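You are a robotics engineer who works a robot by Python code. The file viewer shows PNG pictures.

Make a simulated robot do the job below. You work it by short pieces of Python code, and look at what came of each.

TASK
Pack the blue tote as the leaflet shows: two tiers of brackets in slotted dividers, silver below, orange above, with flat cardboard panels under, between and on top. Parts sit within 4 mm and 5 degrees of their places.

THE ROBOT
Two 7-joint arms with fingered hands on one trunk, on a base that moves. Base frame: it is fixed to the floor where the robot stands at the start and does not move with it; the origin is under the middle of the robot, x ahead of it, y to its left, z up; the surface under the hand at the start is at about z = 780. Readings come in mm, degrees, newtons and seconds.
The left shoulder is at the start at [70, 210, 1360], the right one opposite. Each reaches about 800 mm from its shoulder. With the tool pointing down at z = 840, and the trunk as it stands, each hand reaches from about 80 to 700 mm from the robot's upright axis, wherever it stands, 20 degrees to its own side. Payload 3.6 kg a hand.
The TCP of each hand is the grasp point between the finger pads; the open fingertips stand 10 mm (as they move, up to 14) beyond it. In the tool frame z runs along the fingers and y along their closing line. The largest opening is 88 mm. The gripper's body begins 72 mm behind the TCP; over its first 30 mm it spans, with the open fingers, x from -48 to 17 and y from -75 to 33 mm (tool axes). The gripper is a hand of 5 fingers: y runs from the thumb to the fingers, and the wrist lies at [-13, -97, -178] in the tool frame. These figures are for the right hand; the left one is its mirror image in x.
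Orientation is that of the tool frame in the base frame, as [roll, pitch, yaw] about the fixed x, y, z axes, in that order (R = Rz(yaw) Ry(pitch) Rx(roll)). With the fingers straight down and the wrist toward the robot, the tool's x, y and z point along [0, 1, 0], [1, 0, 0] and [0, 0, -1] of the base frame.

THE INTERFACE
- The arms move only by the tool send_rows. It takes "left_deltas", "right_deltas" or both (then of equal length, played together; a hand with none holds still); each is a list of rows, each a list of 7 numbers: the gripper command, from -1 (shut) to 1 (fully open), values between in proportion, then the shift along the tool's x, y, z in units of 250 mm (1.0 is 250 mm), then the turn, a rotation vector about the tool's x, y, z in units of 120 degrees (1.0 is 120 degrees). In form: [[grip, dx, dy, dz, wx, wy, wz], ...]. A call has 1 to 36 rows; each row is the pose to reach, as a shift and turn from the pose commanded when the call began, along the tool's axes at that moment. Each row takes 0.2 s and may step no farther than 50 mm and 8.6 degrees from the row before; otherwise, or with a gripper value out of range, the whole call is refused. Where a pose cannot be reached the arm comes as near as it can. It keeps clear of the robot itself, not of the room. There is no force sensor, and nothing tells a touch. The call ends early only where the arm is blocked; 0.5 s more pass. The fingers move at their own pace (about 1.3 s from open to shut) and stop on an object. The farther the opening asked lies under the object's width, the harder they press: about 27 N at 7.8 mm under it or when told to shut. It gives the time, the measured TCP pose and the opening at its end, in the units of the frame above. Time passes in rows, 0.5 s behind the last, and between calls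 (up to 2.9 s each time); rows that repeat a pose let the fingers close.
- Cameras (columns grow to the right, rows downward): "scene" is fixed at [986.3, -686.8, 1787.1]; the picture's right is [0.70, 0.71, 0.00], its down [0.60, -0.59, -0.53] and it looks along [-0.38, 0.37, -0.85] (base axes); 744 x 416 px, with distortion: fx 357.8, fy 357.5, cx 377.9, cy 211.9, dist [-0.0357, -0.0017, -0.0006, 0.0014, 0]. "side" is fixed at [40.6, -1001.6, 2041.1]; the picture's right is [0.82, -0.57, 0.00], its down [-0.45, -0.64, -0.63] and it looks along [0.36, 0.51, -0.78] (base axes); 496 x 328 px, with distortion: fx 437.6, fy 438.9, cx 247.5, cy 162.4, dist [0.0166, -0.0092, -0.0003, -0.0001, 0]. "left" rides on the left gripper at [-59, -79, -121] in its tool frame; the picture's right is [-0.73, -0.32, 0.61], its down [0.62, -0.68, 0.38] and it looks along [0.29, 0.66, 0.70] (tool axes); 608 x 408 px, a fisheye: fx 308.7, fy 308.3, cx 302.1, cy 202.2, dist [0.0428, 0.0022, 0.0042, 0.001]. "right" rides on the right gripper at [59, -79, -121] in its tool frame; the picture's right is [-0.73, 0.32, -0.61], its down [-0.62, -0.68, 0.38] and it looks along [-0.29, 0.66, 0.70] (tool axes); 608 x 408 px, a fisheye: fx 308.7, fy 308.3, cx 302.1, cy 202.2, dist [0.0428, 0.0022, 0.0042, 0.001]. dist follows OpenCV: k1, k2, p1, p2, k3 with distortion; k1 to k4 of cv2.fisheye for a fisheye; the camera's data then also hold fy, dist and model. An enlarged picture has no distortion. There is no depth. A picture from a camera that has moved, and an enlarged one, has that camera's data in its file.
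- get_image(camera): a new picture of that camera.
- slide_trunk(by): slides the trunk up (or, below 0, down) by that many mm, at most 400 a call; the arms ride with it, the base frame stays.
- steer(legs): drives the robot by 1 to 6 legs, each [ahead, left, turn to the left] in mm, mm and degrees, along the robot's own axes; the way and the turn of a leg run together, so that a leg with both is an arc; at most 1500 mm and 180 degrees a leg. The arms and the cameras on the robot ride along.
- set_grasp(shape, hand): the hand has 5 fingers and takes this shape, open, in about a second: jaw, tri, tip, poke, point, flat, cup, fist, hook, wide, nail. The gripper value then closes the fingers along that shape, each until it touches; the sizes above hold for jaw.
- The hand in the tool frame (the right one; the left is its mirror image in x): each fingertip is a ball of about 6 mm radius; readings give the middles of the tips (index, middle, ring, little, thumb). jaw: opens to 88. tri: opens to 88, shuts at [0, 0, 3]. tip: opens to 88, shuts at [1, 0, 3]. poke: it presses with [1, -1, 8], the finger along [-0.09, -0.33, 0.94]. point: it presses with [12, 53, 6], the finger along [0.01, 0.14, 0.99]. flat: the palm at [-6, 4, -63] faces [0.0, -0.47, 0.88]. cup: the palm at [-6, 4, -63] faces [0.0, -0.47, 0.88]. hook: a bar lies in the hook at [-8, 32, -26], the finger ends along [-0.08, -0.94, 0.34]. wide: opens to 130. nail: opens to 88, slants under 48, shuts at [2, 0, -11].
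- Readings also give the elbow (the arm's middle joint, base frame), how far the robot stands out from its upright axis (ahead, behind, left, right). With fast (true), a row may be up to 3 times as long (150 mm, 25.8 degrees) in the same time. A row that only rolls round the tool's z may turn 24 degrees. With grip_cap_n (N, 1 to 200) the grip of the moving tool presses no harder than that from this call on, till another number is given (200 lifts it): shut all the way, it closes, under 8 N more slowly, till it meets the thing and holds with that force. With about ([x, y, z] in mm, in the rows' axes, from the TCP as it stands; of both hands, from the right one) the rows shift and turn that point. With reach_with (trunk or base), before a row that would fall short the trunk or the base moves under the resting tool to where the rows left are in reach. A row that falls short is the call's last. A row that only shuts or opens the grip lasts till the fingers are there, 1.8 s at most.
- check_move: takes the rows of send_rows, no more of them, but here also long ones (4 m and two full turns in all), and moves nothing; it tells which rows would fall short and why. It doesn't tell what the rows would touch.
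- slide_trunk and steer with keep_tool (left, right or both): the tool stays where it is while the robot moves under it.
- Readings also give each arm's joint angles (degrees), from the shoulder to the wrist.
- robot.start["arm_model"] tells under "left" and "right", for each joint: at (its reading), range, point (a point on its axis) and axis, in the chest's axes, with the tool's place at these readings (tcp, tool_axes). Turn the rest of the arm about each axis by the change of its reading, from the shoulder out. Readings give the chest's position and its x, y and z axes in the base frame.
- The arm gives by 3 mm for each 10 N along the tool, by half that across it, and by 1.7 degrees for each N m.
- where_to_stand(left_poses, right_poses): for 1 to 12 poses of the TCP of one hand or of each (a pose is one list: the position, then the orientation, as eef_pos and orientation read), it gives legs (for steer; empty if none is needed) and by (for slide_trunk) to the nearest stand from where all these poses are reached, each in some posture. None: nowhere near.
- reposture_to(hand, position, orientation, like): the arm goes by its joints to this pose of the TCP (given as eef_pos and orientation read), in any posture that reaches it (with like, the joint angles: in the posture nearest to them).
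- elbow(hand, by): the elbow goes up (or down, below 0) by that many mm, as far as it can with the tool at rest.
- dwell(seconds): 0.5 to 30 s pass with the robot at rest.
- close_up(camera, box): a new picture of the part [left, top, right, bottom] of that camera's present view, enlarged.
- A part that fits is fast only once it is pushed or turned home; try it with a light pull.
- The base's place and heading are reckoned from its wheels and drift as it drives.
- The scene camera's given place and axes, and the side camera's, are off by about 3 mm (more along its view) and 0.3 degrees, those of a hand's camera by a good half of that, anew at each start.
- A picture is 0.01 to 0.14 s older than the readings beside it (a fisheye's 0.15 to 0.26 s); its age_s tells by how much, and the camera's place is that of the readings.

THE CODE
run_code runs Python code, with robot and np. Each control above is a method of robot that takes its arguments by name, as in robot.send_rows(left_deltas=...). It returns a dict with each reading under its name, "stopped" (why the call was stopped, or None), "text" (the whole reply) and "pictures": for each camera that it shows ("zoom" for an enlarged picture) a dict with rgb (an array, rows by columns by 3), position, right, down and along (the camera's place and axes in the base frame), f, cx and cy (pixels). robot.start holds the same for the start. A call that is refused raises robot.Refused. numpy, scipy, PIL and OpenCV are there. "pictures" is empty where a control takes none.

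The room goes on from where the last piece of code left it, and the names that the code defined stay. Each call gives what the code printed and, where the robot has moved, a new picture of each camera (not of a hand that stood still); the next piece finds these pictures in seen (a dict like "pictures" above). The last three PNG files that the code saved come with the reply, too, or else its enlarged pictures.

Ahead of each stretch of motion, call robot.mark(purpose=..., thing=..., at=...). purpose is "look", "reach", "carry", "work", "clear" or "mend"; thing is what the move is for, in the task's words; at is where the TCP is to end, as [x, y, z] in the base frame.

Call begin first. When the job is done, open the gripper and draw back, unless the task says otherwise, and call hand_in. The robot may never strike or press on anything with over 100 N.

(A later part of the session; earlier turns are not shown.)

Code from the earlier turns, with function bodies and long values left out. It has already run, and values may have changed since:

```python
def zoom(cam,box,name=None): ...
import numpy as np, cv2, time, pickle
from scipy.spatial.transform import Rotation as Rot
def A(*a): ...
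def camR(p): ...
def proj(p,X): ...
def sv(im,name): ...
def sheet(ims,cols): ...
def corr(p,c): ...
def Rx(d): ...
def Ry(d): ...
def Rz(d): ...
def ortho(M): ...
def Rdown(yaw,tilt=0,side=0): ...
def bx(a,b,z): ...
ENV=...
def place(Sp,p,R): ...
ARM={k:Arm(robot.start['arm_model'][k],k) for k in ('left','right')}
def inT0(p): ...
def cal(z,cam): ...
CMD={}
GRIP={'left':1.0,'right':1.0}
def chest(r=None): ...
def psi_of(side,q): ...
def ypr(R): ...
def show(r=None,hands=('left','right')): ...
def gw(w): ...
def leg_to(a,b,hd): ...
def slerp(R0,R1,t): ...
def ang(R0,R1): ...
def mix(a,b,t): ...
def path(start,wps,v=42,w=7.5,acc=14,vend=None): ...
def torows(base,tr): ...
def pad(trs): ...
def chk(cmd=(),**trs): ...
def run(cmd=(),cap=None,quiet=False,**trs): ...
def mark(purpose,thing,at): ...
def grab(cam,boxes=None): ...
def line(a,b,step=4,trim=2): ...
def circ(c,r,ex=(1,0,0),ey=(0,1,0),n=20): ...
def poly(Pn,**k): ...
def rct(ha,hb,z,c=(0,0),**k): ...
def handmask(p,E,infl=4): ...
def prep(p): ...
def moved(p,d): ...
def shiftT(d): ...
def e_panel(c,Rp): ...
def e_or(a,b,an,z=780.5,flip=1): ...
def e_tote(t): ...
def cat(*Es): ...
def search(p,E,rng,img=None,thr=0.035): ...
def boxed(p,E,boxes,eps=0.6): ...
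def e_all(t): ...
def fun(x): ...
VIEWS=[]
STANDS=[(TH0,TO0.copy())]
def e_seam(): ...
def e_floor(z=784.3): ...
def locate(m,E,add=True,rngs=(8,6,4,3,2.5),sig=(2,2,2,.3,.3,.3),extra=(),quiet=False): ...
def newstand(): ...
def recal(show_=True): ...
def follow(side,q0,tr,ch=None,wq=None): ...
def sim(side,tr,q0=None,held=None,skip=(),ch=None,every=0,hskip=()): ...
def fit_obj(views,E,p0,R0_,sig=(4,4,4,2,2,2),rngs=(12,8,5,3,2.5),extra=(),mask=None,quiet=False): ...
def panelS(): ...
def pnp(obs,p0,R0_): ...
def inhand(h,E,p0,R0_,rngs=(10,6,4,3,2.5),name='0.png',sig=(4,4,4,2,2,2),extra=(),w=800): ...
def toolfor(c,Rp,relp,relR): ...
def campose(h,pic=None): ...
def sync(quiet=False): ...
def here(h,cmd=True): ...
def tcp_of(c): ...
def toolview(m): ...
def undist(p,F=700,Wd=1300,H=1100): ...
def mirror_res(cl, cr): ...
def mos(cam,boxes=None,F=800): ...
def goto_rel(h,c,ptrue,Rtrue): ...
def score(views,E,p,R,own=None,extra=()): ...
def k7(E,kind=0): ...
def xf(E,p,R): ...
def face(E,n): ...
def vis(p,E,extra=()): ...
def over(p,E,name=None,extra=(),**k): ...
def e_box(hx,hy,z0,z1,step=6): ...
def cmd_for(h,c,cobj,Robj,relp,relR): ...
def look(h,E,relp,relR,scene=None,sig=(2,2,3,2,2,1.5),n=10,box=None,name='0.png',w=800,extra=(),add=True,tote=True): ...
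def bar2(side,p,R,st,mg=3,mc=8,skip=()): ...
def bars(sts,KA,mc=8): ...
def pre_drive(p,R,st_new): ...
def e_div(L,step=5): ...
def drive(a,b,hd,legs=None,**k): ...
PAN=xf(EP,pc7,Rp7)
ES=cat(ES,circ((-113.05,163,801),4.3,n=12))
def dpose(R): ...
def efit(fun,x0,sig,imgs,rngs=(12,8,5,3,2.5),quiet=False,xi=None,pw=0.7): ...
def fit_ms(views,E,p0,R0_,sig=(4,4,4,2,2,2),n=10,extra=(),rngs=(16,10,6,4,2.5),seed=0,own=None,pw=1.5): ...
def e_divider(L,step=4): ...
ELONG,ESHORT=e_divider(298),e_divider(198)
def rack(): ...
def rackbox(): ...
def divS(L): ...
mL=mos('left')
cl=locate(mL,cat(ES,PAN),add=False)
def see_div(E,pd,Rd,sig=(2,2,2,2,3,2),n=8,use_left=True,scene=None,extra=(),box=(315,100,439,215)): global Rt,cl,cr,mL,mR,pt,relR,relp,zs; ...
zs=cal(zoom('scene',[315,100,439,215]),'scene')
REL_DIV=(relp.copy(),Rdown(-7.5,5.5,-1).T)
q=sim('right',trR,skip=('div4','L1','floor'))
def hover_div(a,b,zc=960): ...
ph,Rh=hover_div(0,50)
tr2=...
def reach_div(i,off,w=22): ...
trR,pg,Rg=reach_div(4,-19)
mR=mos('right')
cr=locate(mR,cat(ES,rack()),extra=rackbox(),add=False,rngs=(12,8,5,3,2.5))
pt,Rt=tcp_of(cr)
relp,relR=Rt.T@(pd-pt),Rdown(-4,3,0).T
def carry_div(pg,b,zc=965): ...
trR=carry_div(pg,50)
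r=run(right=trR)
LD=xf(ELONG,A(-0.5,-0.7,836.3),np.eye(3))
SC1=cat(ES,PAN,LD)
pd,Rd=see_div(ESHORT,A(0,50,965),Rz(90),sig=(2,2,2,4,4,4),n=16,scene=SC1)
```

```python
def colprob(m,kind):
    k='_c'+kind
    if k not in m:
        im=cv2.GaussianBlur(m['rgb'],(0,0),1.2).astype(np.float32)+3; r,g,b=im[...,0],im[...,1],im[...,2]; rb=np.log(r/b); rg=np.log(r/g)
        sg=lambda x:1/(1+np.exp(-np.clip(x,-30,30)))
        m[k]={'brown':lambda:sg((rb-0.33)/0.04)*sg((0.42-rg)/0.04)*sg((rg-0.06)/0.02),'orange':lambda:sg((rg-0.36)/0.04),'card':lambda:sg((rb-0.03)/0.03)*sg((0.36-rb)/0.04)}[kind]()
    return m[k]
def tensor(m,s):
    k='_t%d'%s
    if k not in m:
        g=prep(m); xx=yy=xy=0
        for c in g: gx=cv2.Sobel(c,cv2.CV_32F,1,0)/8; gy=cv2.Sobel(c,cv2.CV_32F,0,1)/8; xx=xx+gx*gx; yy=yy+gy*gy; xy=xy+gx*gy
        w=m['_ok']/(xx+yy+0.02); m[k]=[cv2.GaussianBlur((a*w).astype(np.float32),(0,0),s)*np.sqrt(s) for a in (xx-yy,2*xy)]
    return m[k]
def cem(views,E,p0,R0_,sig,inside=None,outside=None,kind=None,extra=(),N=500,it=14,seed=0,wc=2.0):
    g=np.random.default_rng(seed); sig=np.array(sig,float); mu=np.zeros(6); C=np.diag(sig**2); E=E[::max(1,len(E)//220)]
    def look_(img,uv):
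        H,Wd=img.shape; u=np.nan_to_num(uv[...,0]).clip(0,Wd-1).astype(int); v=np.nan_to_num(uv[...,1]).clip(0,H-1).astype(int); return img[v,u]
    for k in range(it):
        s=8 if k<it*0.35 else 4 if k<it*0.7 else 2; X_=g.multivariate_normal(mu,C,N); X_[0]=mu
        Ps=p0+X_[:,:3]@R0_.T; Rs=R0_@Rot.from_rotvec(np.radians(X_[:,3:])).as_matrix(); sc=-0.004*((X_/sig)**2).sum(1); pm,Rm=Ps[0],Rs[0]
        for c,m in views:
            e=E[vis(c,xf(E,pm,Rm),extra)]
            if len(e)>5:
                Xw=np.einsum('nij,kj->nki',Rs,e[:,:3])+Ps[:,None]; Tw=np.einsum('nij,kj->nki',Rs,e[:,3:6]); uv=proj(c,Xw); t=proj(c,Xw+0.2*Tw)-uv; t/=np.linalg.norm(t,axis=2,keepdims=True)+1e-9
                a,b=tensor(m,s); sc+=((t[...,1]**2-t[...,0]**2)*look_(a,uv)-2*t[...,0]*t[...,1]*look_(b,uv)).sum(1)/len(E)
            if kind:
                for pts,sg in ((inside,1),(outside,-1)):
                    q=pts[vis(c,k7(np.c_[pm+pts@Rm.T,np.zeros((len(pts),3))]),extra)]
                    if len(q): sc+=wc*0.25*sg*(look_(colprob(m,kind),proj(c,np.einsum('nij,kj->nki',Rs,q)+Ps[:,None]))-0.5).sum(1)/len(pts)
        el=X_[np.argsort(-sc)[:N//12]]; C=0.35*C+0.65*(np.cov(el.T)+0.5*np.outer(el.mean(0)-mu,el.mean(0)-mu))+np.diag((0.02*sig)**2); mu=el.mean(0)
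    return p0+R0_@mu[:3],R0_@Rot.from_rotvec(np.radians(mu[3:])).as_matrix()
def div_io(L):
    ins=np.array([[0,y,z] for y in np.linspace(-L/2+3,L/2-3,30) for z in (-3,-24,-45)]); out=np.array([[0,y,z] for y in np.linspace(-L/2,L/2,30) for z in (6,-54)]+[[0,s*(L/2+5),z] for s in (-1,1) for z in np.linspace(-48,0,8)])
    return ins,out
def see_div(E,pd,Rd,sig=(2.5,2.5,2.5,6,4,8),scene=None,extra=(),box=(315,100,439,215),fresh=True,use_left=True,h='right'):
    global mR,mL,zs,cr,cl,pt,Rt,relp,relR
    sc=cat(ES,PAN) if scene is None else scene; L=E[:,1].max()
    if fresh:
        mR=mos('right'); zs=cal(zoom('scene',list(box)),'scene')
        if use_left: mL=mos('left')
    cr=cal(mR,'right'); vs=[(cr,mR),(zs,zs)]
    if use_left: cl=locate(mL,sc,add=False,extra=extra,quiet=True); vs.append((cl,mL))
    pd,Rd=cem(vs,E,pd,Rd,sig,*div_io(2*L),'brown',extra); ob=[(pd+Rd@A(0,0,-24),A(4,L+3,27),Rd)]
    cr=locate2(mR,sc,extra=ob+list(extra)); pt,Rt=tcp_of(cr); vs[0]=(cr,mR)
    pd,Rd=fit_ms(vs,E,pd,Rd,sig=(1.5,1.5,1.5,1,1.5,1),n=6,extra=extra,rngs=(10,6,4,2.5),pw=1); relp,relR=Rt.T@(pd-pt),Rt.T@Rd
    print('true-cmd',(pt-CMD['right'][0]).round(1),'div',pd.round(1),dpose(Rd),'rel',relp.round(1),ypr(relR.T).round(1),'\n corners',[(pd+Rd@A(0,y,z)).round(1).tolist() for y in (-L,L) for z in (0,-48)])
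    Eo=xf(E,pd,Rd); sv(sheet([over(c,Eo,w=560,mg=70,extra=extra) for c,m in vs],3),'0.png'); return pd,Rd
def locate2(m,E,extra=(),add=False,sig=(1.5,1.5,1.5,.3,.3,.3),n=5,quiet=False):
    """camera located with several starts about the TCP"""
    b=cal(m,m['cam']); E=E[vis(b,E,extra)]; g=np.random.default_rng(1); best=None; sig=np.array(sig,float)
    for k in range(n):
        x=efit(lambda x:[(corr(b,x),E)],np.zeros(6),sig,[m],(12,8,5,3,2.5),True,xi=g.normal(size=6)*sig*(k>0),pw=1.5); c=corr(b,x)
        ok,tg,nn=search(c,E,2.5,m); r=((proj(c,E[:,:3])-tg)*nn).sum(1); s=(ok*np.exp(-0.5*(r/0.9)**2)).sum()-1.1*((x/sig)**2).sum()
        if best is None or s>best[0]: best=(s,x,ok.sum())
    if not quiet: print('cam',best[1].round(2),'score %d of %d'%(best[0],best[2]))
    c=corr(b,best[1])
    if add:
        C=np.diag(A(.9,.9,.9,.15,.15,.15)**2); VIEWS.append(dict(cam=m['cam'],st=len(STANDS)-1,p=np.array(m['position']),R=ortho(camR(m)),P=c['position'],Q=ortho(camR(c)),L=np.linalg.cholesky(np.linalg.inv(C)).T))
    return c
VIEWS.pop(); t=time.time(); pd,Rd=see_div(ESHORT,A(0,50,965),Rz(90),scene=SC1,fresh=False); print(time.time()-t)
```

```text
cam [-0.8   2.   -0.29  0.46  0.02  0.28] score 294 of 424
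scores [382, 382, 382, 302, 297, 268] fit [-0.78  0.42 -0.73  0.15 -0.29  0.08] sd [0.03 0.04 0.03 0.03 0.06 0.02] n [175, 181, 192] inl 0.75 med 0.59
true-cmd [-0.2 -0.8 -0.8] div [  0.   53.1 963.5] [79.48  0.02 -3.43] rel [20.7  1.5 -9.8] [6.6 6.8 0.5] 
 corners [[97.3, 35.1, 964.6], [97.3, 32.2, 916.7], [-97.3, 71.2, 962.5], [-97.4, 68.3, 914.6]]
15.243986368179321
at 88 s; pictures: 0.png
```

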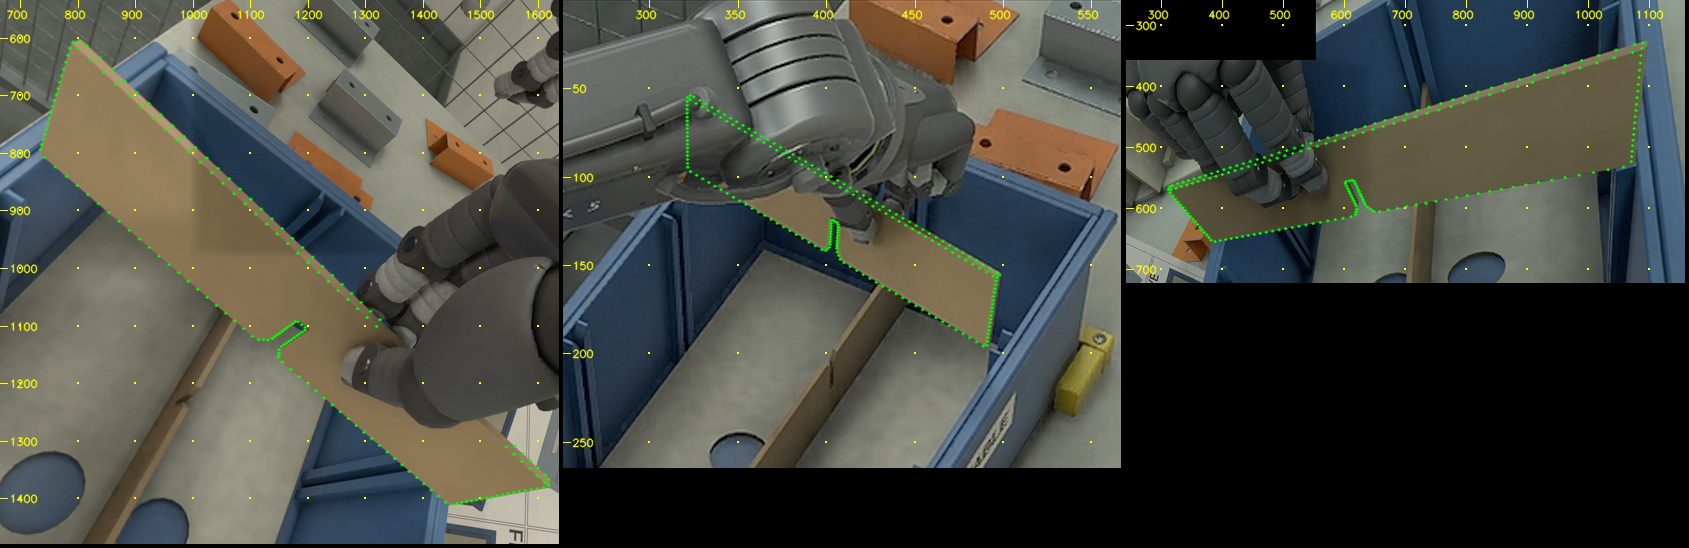

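```python
Rd1=Rz(90)@Rx(-1.2); p1,R1=cmd_for('right',cr,A(0.5,50,956),Rd1,relp,relR); print(p1,ypr(R1))
trR=path(here('right'),[dict(p=p1,R=R1)],v=30,w=2.2,acc=10); sim('right',trR,held=place(divS(198),relp,relR))
r=run(right=trR); print(r['right_fingertips'])
pd,Rd=see_div(ESHORT,A(0.5,50,956),Rd1,scene=SC1,sig=(2,2,2,3,3,5))
```

```text
[ 21.46  52.88 947.15] [96.64  6.29 -0.98]
right 8 rows arm (156.3, 'rib2')@7 self (172.8, 'chest')@7 hand (63.1, 'rib1')@7 held (5.1, 'rib3')@7 short 0.0 psi [56, 56, 57, 57, 57, 57, 57, 57] end [ 19.  39. -46.  98.  77. -57. -59.]
t 89.8 stopped None stand [-393.5   80.6   10.2 1391.9]
  right [ 21.6  51.4 947.9] [96.6  6.4 -0.6] w 0.0 q [ 19.  39. -46.  98.  76. -57. -59.] psi 58
   err [ 0.1 -1.5  0.7] [0.07 0.39 0.03]
[[7.3, 4.9, 3.4], [-7.5, 3.0, 3.8], [-21.4, -5.0, -53.7], [-31.1, -5.7, -58.5], [-0.3, -8.3, 2.9]]
cam [-1.68  1.04  0.15  0.19  0.15  0.32] score 301 of 403
scores [356, 356, 355, 328, 324, 282] fit [-0.84  0.35 -0.99  0.41 -0.43 -0.04] sd [0.03 0.04 0.03 0.03 0.06 0.02] n [178, 173, 190] inl 0.69 med 0.57
true-cmd [-0.6 -0.6 -1.3] div [  0.4  49.2 954.8] [90.76 -2.41  1.38] rel [20.6  0.3 -9.3] [5.5 5.5 1.8] 
 corners [[99.3, 50.5, 959.0], [101.3, 51.6, 911.1], [-98.5, 48.0, 950.6], [-96.5, 49.2, 902.7]]
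at 90 s; pictures: scene, right, side, 0.png
```

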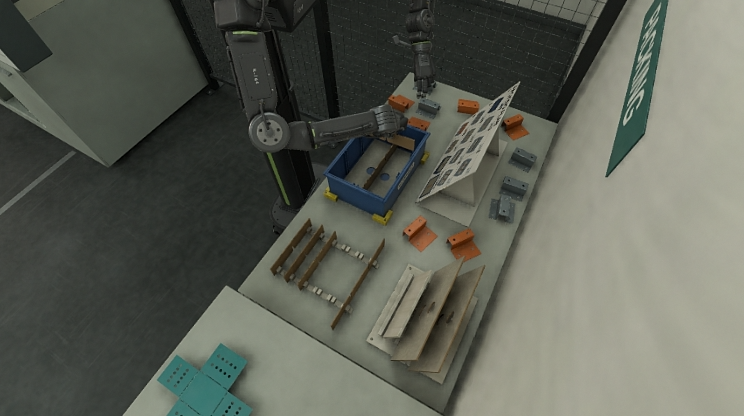

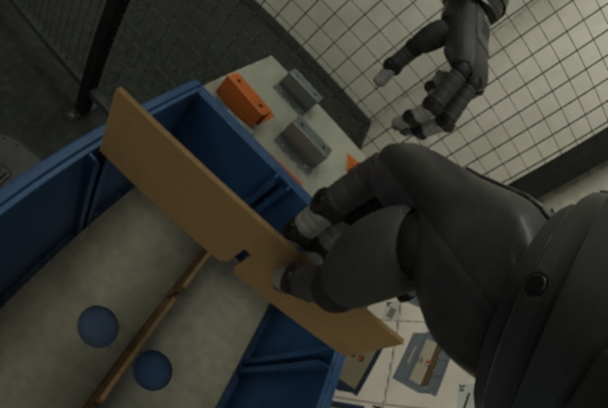

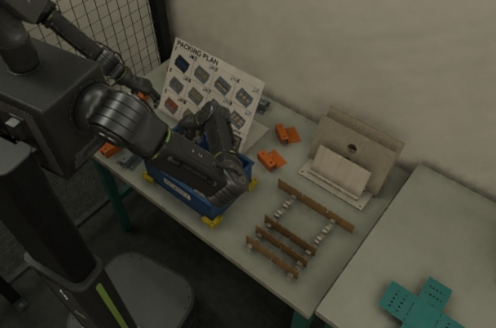

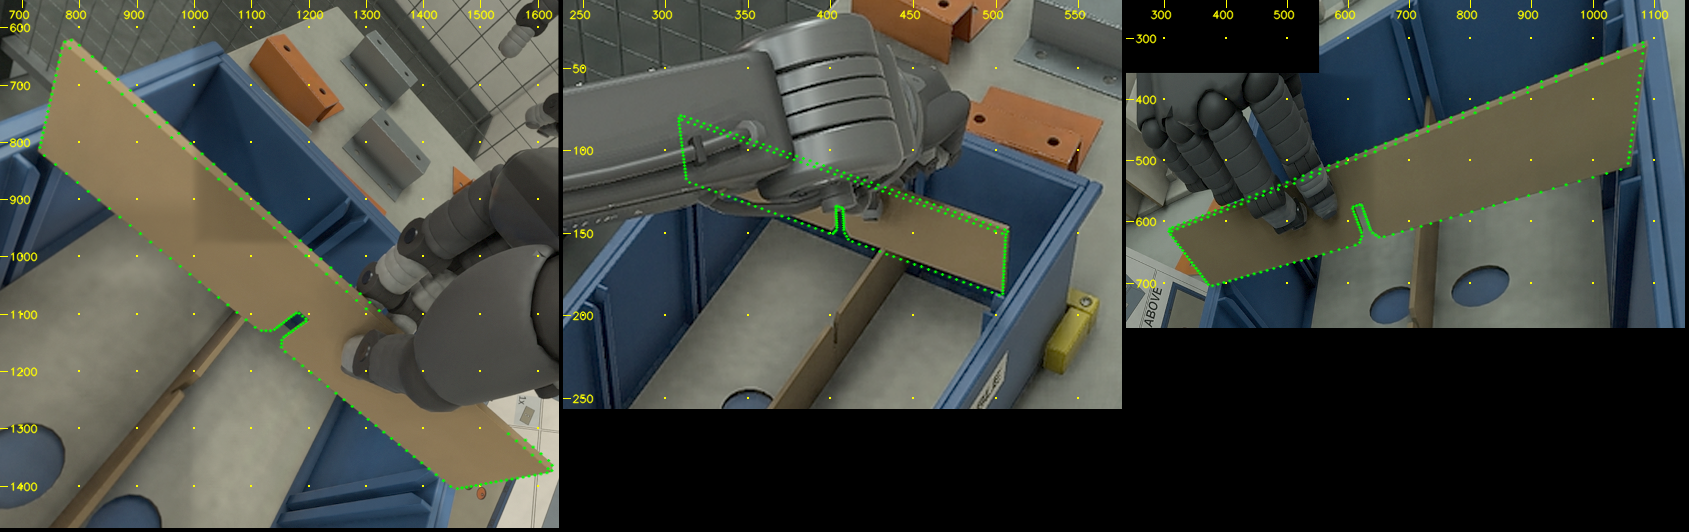

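```python
def bottom_pose(cb,Rd_): return np.asarray(cb,float)+Rd_@A(0,0,48)
def seq(wps,ns):
    out=[]; cur=here('right')
    for w_,n in zip(wps,ns):
        out+=[mix((*cur,0),(*w_,-1,0),t)[:3] for t in np.linspace(0,1,n+1)[1:]]; cur=(*w_,-1)
    return out
def wp(cb,Rd_): return cmd_for('right',cr,bottom_pose(cb,Rd_),Rd_,relp,relR)
Ra=Rz(90)@Rx(-2.2); Rb=Rz(90)@Rx(-1.2)
trR=seq([wp((1.8,50,901.8),Ra),wp((-0.6,50,900.5),Ra),wp((-0.3,50,890),Rb),wp((0,50,874),Rz(90))],[2,1,2,2])
r=run(right=trR); print(r['right_fingertips'])
pd,Rd=see_div(ESHORT,A(0,50,922),Rz(90),scene=SC1,sig=(1.5,1.5,3,3,2,2))
```

```text
t 91.6 stopped None stand [-393.5   80.6   10.2 1391.9]
  right [ 20.7  52.3 911.6] [95.8  5.1  1.5] w 0.0 q [ 19.  36. -47.  91.  76. -57. -62.] psi 57
   err [ 0.  -0.9 -1.8] [-0.09 -0.08  0.17]
[[7.3, 4.9, 3.4], [-7.5, 3.0, 3.8], [-21.4, -5.0, -53.7], [-31.1, -5.7, -58.5], [-0.3, -8.3, 2.9]]
cam [ 1.89 -0.66  0.3   0.11 -0.38 -0.05] score 241 of 368
scores [365, 365, 364, 364, 333, 236] fit [ 0.74  0.28  1.08 -0.12  0.15 -0.02] sd [0.03 0.04 0.03 0.03 0.06 0.02] n [159, 169, 200] inl 0.69 med 0.58
true-cmd [0.1 1.1 0.8] div [  0.4  51.9 924. ] [89.85 -0.3  -1.26] rel [20.8  0.6 -9.1] [6.  6.3 2. ] 
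 corners [[99.4, 51.6, 924.5], [99.6, 50.6, 876.5], [-98.6, 52.1, 923.4], [-98.3, 51.1, 875.4]]
at 92 s; pictures: scene, right, side, 0.png
```

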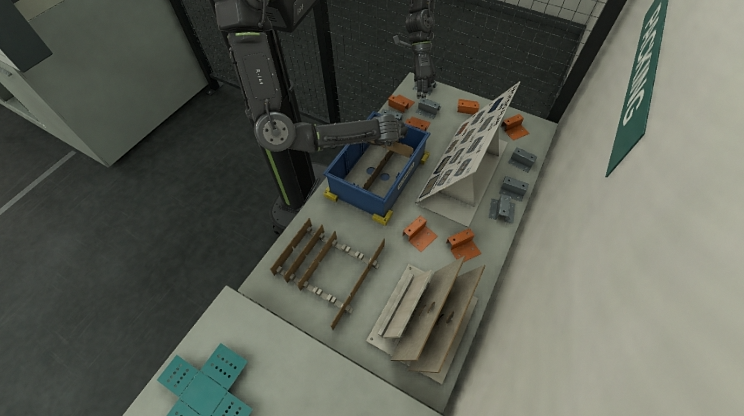

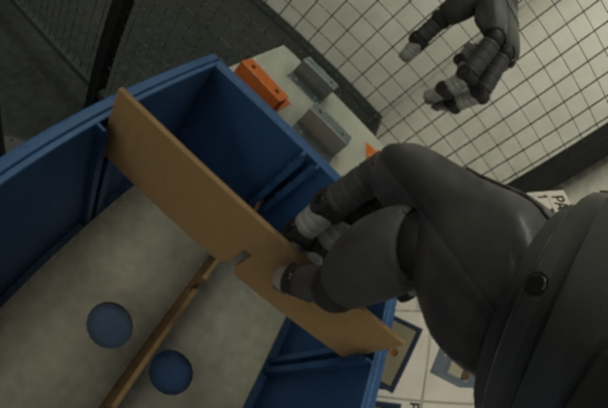

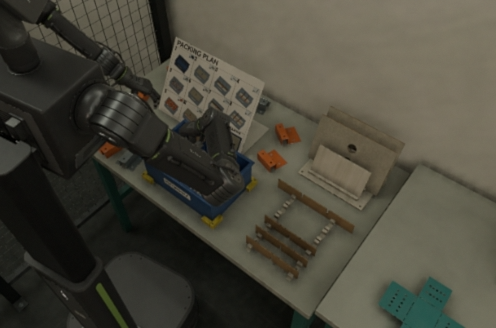

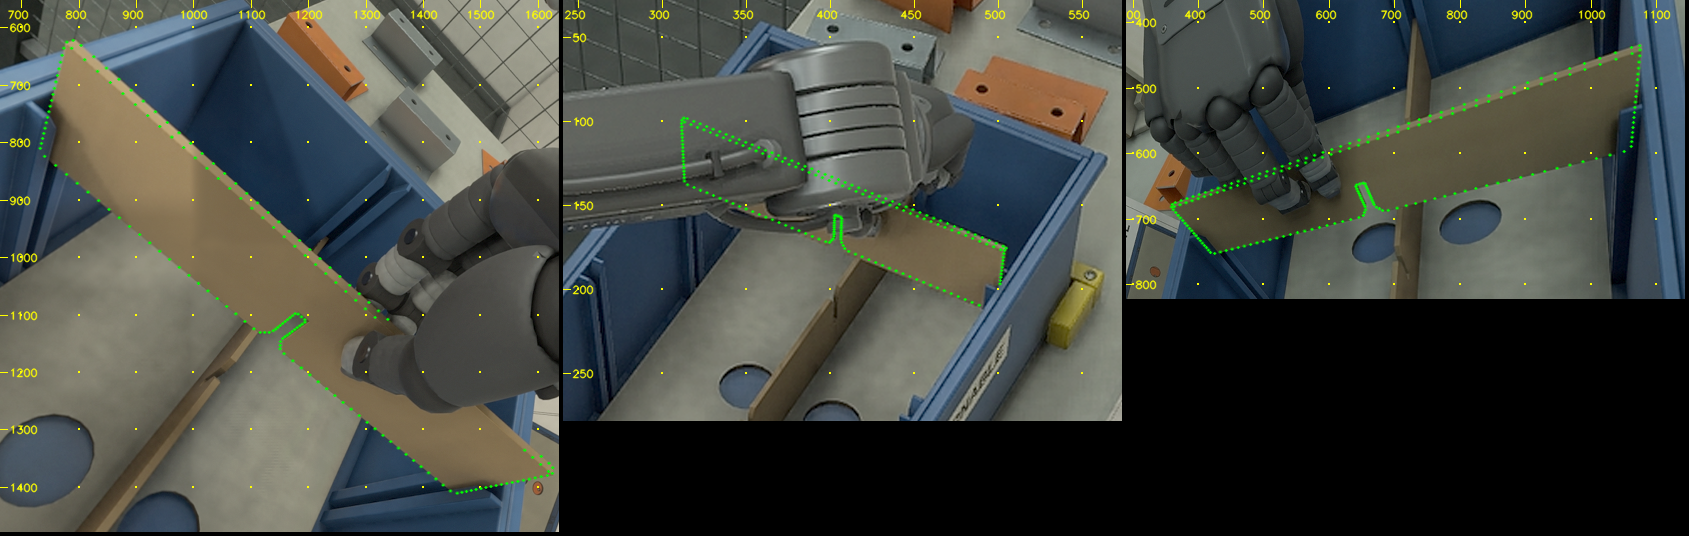

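```python
w1=wp((0,50,835),Rz(90)); w2=wp((0,49.8,787),Rz(90))
trR=path(here('right'),[dict(p=w1[0],R=w1[1],v=18,r=10),dict(p=w2[0],R=w2[1],v=11)],acc=8); sim('right',trR,skip=('floor','L1'))
r=run(right=trR); print(r['right_fingertips'])
pd,Rd=see_div(ESHORT,A(0,50,837),Rz(90),scene=SC1,sig=(1,1,4,3,1,1),extra=[ENV['L1']])
```

```text
right 8 rows arm (38.3, 'rib2')@7 self (138.7, 'chest')@7 hand (23.7, 'rib1')@6 held - short 0.0 psi [56, 56, 55, 55, 54, 54, 53, 53] end [ 18.  27. -47.  68.  83. -52. -83.]
t 93.6 stopped None stand [-393.5   80.6   10.2 1392.1]
  right [ 21.   51.2 825.8] [95.9  6.5  1.7] w 0.0 q [ 18.  27. -47.  69.  82. -52. -82.] psi 53
   err [ 0.8 -0.2  1.4] [ 0.02 -0.04  0.08]
[[7.2, 3.7, 4.3], [-7.5, 3.0, 3.8], [-21.4, -5.0, -53.7], [-31.1, -5.7, -58.5], [-0.3, -8.3, 2.9]]
cam [ 0.36 -0.35 -0.19  0.04 -0.2   0.01] score 188 of 257
scores [303, 303, 287, 276, 198, 197] fit [-0.14 -0.17  0.32  0.06  0.42 -0.04] sd [0.03 0.05 0.04 0.04 0.06 0.02] n [153, 100, 184] inl 0.68 med 0.47
true-cmd [-0.5  0.1  0.2] div [ -0.6  49.5 834. ] [89.87  0.15 -0.12] rel [20.7  1.2 -8.7] [6.  6.5 1.7] 
 corners [[98.4, 49.2, 833.8], [98.3, 49.1, 785.8], [-99.6, 49.7, 834.3], [-99.7, 49.6, 786.3]]
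at 94 s; pictures: scene, right, side, 0.png
```

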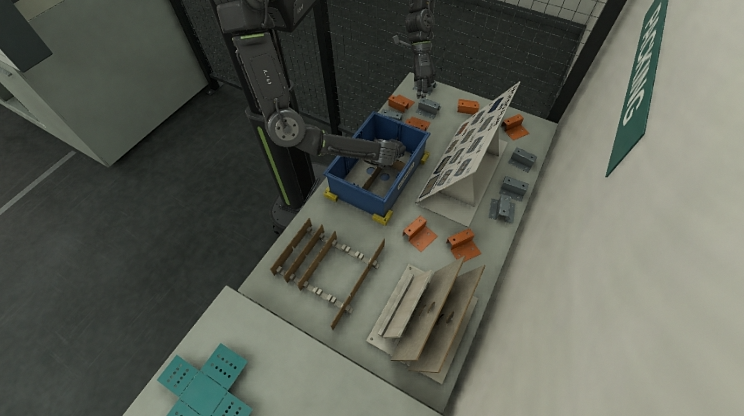

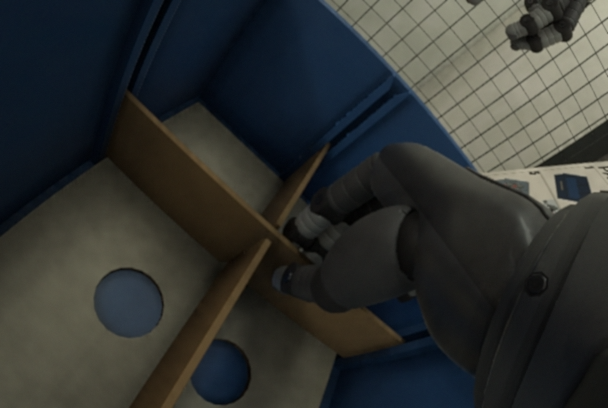

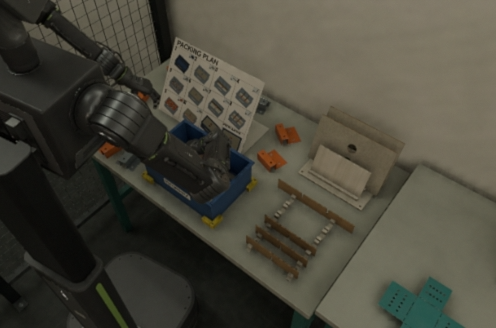

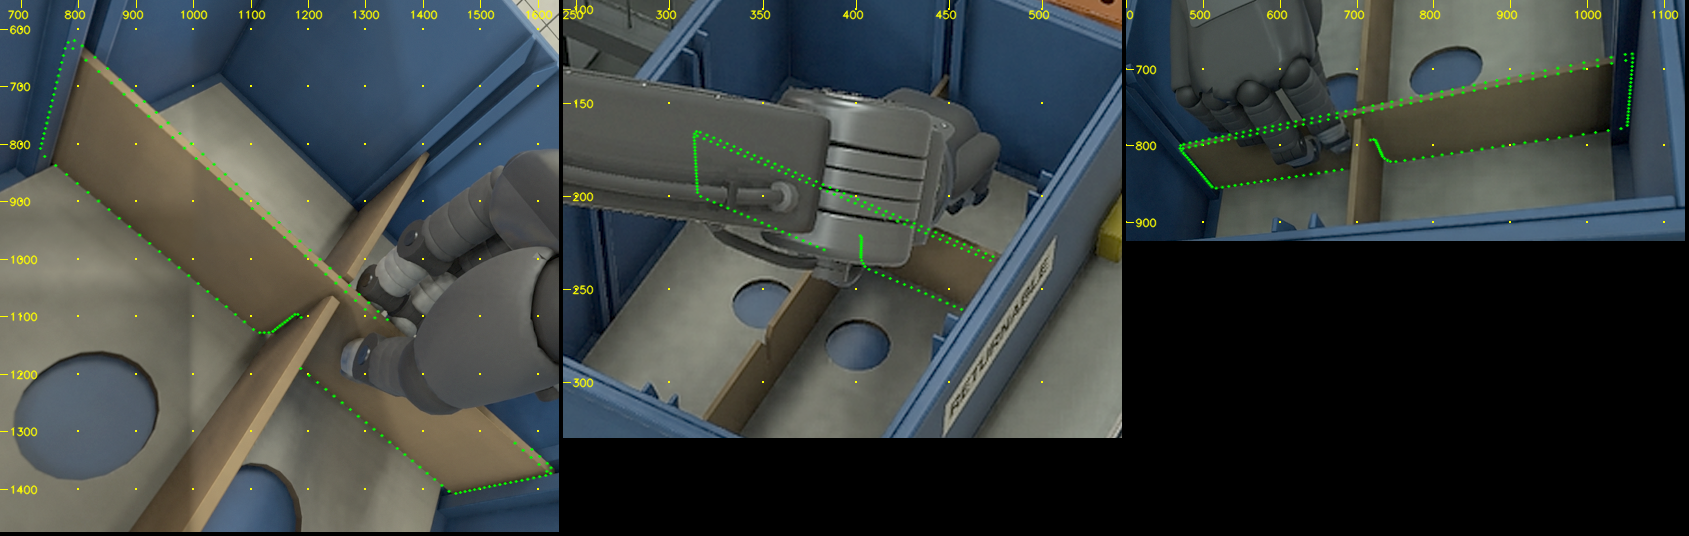

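```python
import glob, inspect
s=''.join(open(f).read() for f in sorted(glob.glob('lib*.py')))
import types
names=[k for k,v in list(globals().items()) if isinstance(v,types.FunctionType)]
print(names)
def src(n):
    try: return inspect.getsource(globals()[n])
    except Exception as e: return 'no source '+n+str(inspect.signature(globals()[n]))
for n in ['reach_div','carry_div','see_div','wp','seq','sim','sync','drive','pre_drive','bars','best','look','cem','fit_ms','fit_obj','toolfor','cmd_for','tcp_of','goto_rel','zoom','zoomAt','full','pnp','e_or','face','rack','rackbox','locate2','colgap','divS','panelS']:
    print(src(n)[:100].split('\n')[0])
```

```text
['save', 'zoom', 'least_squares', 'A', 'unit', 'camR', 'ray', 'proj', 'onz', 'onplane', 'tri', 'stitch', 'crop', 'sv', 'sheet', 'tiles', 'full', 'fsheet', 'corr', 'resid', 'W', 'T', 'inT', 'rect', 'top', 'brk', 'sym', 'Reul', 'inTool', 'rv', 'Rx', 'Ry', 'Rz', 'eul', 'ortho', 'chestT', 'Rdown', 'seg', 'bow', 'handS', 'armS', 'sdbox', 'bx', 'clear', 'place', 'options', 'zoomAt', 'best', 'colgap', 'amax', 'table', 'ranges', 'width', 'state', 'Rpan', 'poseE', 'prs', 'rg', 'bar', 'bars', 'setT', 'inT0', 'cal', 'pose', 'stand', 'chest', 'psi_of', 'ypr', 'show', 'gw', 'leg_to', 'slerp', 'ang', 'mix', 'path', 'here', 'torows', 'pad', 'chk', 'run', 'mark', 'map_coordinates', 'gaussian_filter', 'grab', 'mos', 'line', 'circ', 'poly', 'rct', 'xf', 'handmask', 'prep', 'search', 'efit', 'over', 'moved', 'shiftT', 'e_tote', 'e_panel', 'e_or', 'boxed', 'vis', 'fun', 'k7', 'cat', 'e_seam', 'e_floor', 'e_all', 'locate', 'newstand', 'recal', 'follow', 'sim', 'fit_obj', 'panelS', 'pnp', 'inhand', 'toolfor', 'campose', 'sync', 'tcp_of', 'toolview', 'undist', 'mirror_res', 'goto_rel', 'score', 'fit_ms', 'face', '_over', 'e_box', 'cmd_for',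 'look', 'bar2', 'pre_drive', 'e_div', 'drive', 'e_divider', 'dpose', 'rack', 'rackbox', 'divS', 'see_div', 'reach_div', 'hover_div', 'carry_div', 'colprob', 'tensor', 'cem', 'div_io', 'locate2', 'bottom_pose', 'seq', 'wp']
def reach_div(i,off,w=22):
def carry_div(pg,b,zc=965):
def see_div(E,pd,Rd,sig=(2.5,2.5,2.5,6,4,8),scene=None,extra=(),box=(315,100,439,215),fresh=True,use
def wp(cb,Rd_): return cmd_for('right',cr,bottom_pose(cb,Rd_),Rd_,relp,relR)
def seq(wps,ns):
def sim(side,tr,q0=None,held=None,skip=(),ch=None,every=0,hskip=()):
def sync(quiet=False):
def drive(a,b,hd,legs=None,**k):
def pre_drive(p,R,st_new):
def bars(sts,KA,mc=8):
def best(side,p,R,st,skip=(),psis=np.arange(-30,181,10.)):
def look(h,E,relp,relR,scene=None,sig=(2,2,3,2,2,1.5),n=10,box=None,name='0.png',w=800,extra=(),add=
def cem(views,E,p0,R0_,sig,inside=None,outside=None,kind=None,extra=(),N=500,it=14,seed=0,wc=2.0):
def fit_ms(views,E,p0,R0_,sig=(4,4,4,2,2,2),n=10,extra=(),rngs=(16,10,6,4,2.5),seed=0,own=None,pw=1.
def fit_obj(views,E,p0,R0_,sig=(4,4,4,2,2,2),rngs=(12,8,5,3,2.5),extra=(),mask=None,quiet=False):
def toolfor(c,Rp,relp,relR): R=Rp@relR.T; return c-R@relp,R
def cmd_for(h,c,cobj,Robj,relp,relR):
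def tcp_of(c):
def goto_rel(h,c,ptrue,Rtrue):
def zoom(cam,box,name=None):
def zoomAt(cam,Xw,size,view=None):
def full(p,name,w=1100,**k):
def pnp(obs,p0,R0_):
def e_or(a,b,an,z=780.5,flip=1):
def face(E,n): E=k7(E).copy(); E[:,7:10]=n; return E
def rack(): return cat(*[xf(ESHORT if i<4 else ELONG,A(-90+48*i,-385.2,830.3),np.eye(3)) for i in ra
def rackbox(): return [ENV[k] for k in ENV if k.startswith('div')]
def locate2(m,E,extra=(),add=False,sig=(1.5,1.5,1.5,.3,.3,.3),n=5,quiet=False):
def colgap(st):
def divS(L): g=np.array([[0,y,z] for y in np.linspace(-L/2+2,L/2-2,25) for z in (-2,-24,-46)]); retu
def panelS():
at 94 s; pictures: none, as the robot has not moved
```

```python
ENV['S1']=bx((-99,99),(48.5,51.5),(788,836.3))
print(list(ENV))
print(CMD['right'][0],ypr(CMD['right'][1]),GRIP)
p0,R0=CMD['right']
GRIP_save=GRIP['right']
GRIP['right']=gw(16)
trR,pg,Rg=reach_div(3,-19)
GRIP['right']=GRIP_save
q=sim('right',trR,skip=('S1','div3','L1'),every=3)
print(relp,ypr(relR.T))
# the carry to b=-50
ph,Rh=toolfor(A(0,-50,965),Rz(90),relp,relR)
tc=path((pg,Rg,-1),[dict(p=pg+A(0,0,30),v=14,r=15),dict(p=pg+A(-10,30,155),R=slerp(Rg,Rh,0.1),r=90),dict(p=ph+A(0,-50,14),R=slerp(Rg,Rh,0.93),r=40),dict(p=ph,R=Rh)],w=6,acc=10)
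q2=sim('right',tc,q0=q,skip=('div3',))
pd_,Rd_=toolfor(A(0,-50,836),Rz(90),relp,relR)
q3=sim('right',path((ph,Rh,-1),[dict(p=pd_)]),q0=q2,skip=('div3',),every=2)
```

```text
['table', 'wall', 'leaf', 'fin1', 'fin2', 'toteN', 'toteF', 'toteL', 'toteR', 'ribL', 'ribR', 'rib1', 'rib2', 'rib3', 'rib4', 'fence', 'table2', 'pan2', 'pan3', 'div1', 'div2', 'div3', 'div6', 'post', 'floor', 'L1', 'S1']
[ 20.21  51.37 824.39] [95.78  6.48  1.76] {'left': np.float64(0.09090909090909083), 'right': np.float64(-1.0)}
right 21 rows arm (50.2, 'rib2')@0 self (142.6, 'chest')@0 hand (18.3, 'div2')@20 held - short 0.1 psi [53, 61, 76, 92, 95, 97, 118] end [ -7.  67. -47.  66.  74.   5.   9.]
    0 [ 20.  51. 838.] ((50.2, 'rib2'), (142.6, 'chest'), (23.7, 'rib1'), (999, '')) [ 18.  28. -47.  72.  82. -52. -79.]
    3 [ 20.  18. 936.] ((144.6, 'toteR'), (181.3, 'chest'), (56.2, 'rib1'), (999, '')) [ 17.  42. -43.  96.  81. -57. -62.]
    6 [ 15. -63. 949.] ((159.0, 'toteR'), (214.2, 'chest'), (64.6, 'rib2'), (999, '')) [  2.  56. -34. 107.  77. -42. -43.]
    9 [  11. -140.  947.] ((179.3, 'toteR'), (231.1, 'chest'), (37.3, 'toteR'), (999, '')) [-16.  66. -23. 111.  65. -27. -17.]
    12 [   7. -218.  946.] ((191.0, 'toteR'), (225.5, 'chest'), (54.9, 'toteR'), (999, '')) [-38.  62.   0. 112.  46. -26.   9.]
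    15 [   6. -325.  910.] ((202.8, 'toteR'), (216.7, 'chest'), (77.4, 'div2'), (999, '')) [-42.  57.   7.  99.  47. -22.  13.]
    18 [   7. -404.  847.] ((144.3, 'div1'), (229.8, 'chest'), (28.5, 'div2'), (999, '')) [-23.  65. -23.  73.  70.  -3.   5.]
[20.75  1.2  -8.67] [6.03 6.49 1.74]
right 22 rows arm (129.0, 'div1')@0 self (197.3, 'chest')@21 hand (31.8, 'div2')@0 held - short 0.1 psi [126, 113, 108, 108, 103, 89, 74, 66] end [ 11.  48. -33.  98.  88. -63. -71.]
right 6 rows arm (29.7, 'toteR')@5 self (161.0, 'chest')@5 hand (5.3, 'L1')@5 held - short 0.0 psi [65, 65, 64, 62, 61, 61] end [ 12.  34. -37.  69.  89. -59. -94.]
    0 [ 20. -48. 944.] ((146.4, 'toteR'), (194.7, 'chest'), (60.3, 'rib2'), (999, '')) [ 10.  47. -33.  96.  88. -63. -73.]
    2 [ 20. -48. 888.] ((90.1, 'toteR'), (180.4, 'chest'), (31.8, 'rib2'), (999, '')) [ 10.  42. -35.  85.  88. -61. -82.]
    4 [ 20. -48. 836.] ((39.0, 'toteR'), (164.4, 'chest'), (6.6, 'L1'), (999, '')) [ 12.  36. -36.  72.  89. -59. -92.]
at 94 s; pictures: none, as the robot has not moved
```

```python
print(ARM['right'].lim.T)
p0,R0=CMD['right']
mark('clear','short divider',p0+A(0,0,110))
r=run(cmd=('right',),right=[(p0,R0,gw(16))],quiet=True)
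trR,pg,Rg=reach_div(3,-19)
mark('reach','short divider',pg)
r=run(cmd=('right',),right=trR+[(pg,Rg,-1)],cap=5)
```

```text
[[ -66.  -23. -147.    2. -164.  -81. -172.]
 [ 170.  147.  147.  144.  164.   81.  172.]]
t 102.3 stopped None stand [-393.5   80.6   10.2 1391.8]
  right [   8.  -404.2  823.9] [ 0.1 -0.1  0.2] w 0.0 q [-10.  66. -43.  67.  72.   4.   9.] psi 127
   err [0.5 0.5 1.9] [0.2  0.1  0.06]
at 102 s; pictures: scene, right, side
```

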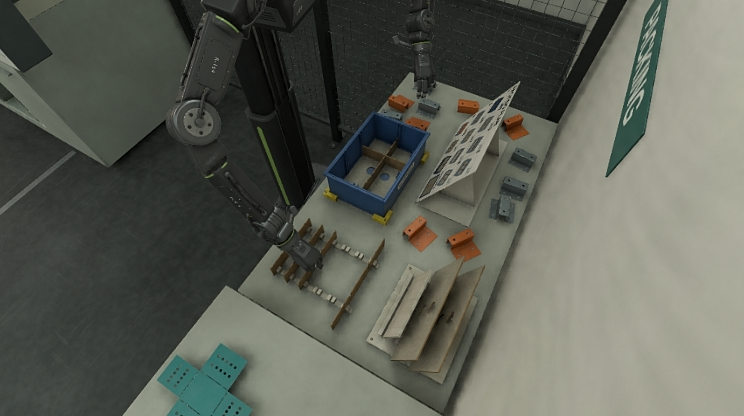

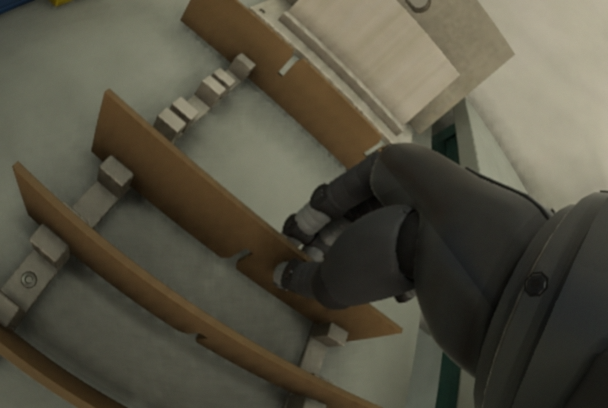

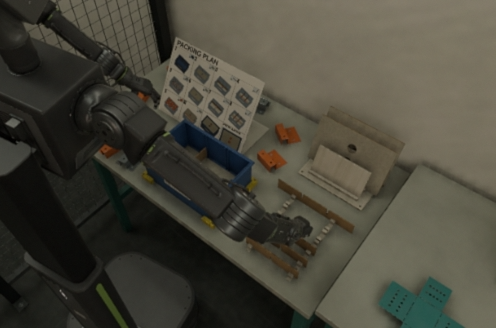

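```python
del ENV['div3']
relp=A(20.6,-1,-9.5)
tc=carry_div(pg,-50,zc=965)
sim('right',tc)
mark('carry','short divider',toolfor(A(0,-50,836),Rz(90),relp,relR)[0])
r=run(cmd=('right',),right=tc)
pd,Rd=see_div(ESHORT,A(0,-50,965),Rz(90),scene=SC1)
```

```text
right 22 rows arm (128.8, 'div1')@0 self (196.4, 'chest')@21 hand (31.8, 'div2')@0 held - short 0.1 psi [124, 113, 107, 107, 103, 88, 73, 65] end [ 10.  48. -33.  98.  88. -63. -71.]
t 107.8 stopped None stand [-393.5   80.6   10.2 1392.9]
  right [ 21.6 -47.  953.2] [96.1  6.2  1.7] w 0.0 q [ 10.  48. -32.  98.  87. -64. -71.] psi 65
   err [ 1.6 -1.3 -1.9] [-0.29 -0.06  0.04]
cam [ 1.79  1.3   2.42  0.16 -0.35  0.13] score 382 of 523
scores [360, 360, 360, 358, 335, 268] fit [ 0.26 -0.61  0.19  0.06 -0.28  0.06] sd [0.03 0.04 0.03 0.03 0.06 0.02] n [163, 141, 175] inl 0.77 med 0.40
true-cmd [ 1.6  1.7 -1.5] div [  1.9 -47.5 963.7] [94.94  2.77  4.78] rel [20.3 -0.1 -9.5] [ 1.3  1.4 -0.1] 
 corners [[100.4, -38.6, 959.7], [98.1, -34.6, 911.9], [-96.6, -56.4, 967.8], [-98.9, -52.4, 920.0]]
at 108 s; pictures: scene, right, side, 0.png
```

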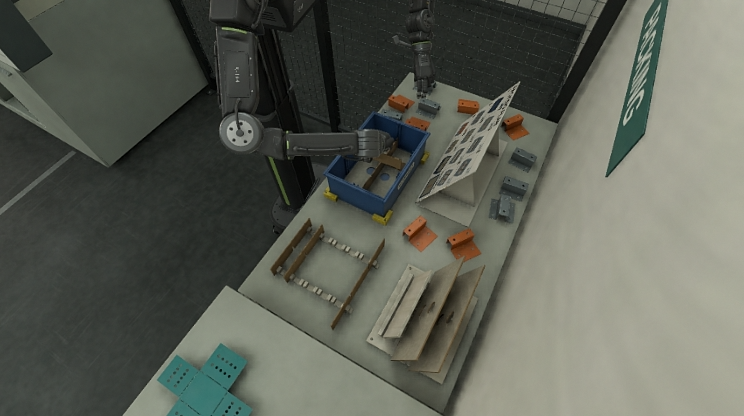

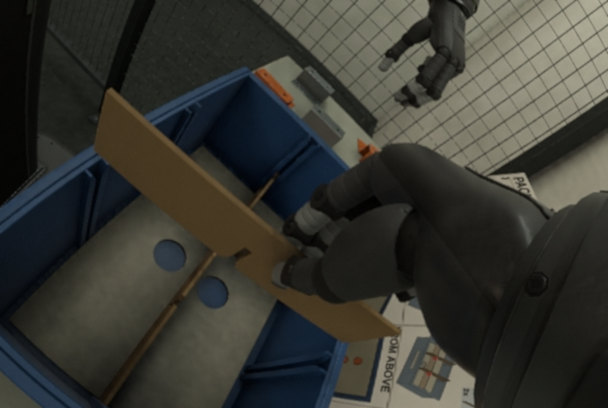

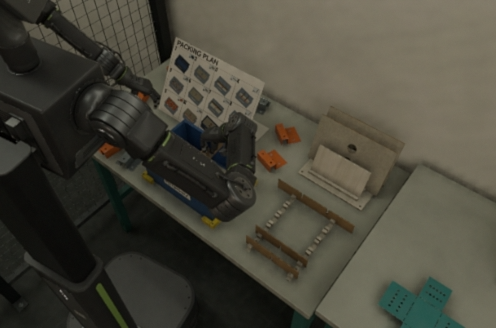

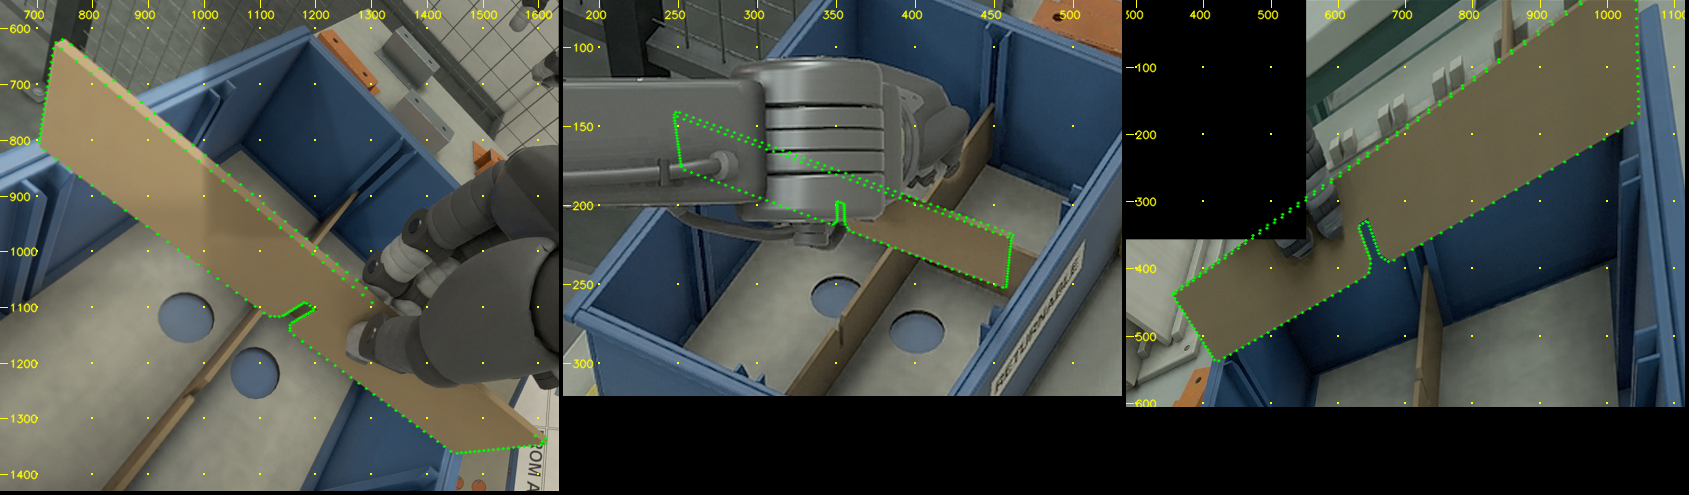

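```python
Rd1=Rz(90)@Rx(1.2)
w1=wp(A(0,-50,909.5),Rd1)
tr=path(here('right'),[dict(p=w1[0],R=w1[1])],v=10,w=2.2,acc=6)
print(len(tr),w1[0].round(1),ypr(w1[1]).round(1))
r=run(cmd=('right',),right=tr)
pd,Rd=see_div(ESHORT,bottom_pose(A(0,-50,909.5),Rd1),Rd1,sig=(2,2,2,3,3,4),scene=SC1)
```

```text
5 [ 19.5 -50.8 949.1] [91.1  1.5  0.7]
t 109.3 stopped None stand [-393.5   80.6   10.2 1392.9]
  right [ 19.  -51.2 948.5] [90.8  1.3  0.8] w 0.0 q [  8.  49. -33. 102.  79. -60. -61.] psi 67
   err [-0.5 -0.3 -0.6] [-0.17  0.11 -0.26]
cam [ 1.55  0.22  1.54  0.46 -0.35  0.2 ] score 359 of 503
scores [380, 380, 380, 378, 377, 296] fit [ 1.01  0.19  0.73  0.08 -0.43 -0.08] sd [0.04 0.03 0.03 0.03 0.07 0.03] n [161, 188, 187] inl 0.73 med 0.53
true-cmd [ 0.2  2.  -0.5] div [ -0.9 -49.  957.6] [88.71 -1.8  -1.6 ] rel [20.8  0.5 -8.6] [2.6 3.3 3. ] 
 corners [[98.0, -51.2, 960.8], [99.5, -52.5, 912.8], [-99.8, -46.9, 954.5], [-98.3, -48.2, 906.5]]
at 109 s; pictures: scene, right, side, 0.png
```

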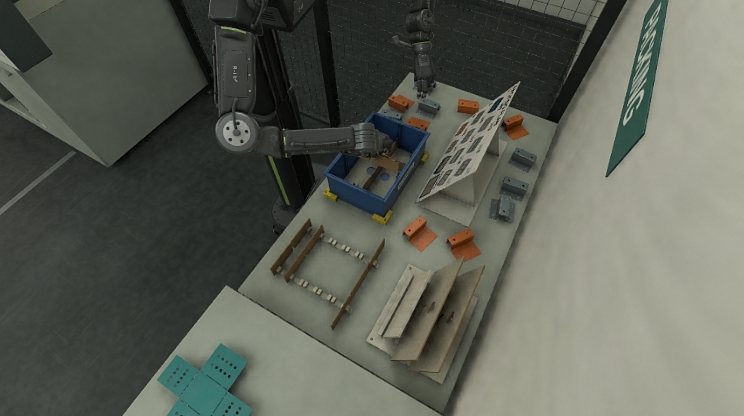

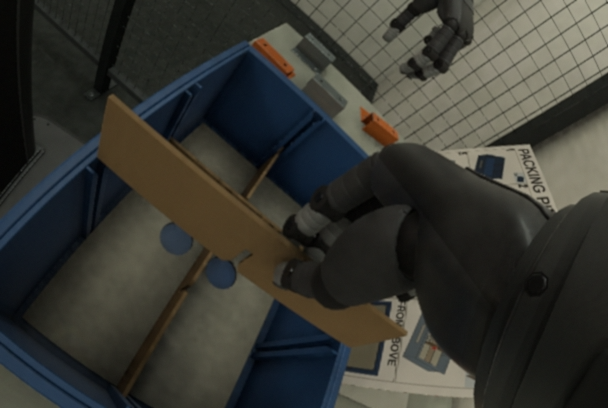

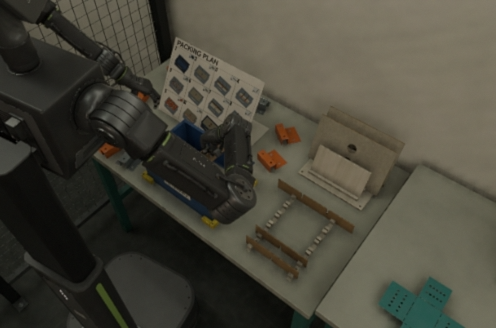

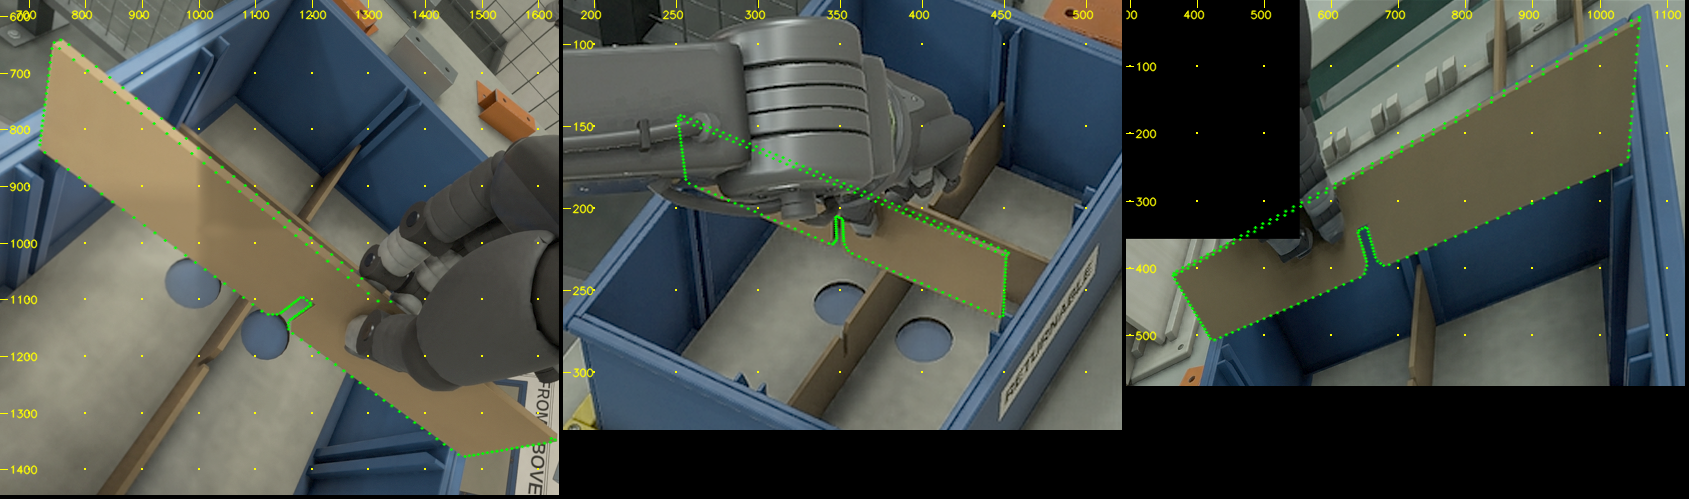

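```python
Ra=Rz(90)@Rx(-1.8); Rb=Rz(90)@Rx(-0.3)
wps=[wp(A(1.8,-50,906),Ra),wp(A(1.6,-50,900.8),Ra),wp(A(-1.3,-50,900.3),Ra),wp(A(-1.2,-50,893),Rb),wp(A(-0.5,-50,880),Rz(90)),wp(A(-0.4,-50,848),Rz(90))]
tr=seq(wps,[2,2,1,2,2,3])
r=run(cmd=('right',),right=tr)
pd,Rd=see_div(ESHORT,bottom_pose(A(-0.4,-50,848),Rz(90)),Rz(90),sig=(2,2,3,3,2,2),scene=SC1)
```

```text
t 112.2 stopped None stand [-393.6   80.5   10.2 1393.1]
  right [ 21.5 -49.7 899.6] [92.4  2.9  1.5] w 0.0 q [ 10.  43. -35.  90.  82. -59. -73.] psi 64
   err [ 1.9  1.4 12.7] [-0.17 -0.96  0.04]
camera is off its commanded place (array([0.88, 0.73, 9.69]), array([-0.1 , -1.  ,  0.06]))
cam [ 1.57 -0.37 -1.38  0.22 -0.5   0.01] score 254 of 375
scores [180, 179, 173, 160, 157, 154] fit [-1.03  1.52  0.4   0.09 -4.06  0.22] sd [0.06 0.07 0.05 0.05 0.12 0.04] n [56, 131, 136] inl 0.55 med 0.89
true-cmd [ 2.1  0.3 11.9] div [ -3.7 -49.2 888.2] [87.04 10.04  5.61] rel [25.   2.3 11.5] [ 5.2 -3.2 -7.9] 
 corners [[93.7, -52.6, 870.5], [85.3, -48.0, 823.5], [-101.0, -45.8, 905.8], [-109.4, -41.2, 858.8]]
at 112 s; pictures: scene, right, side, 0.png
```

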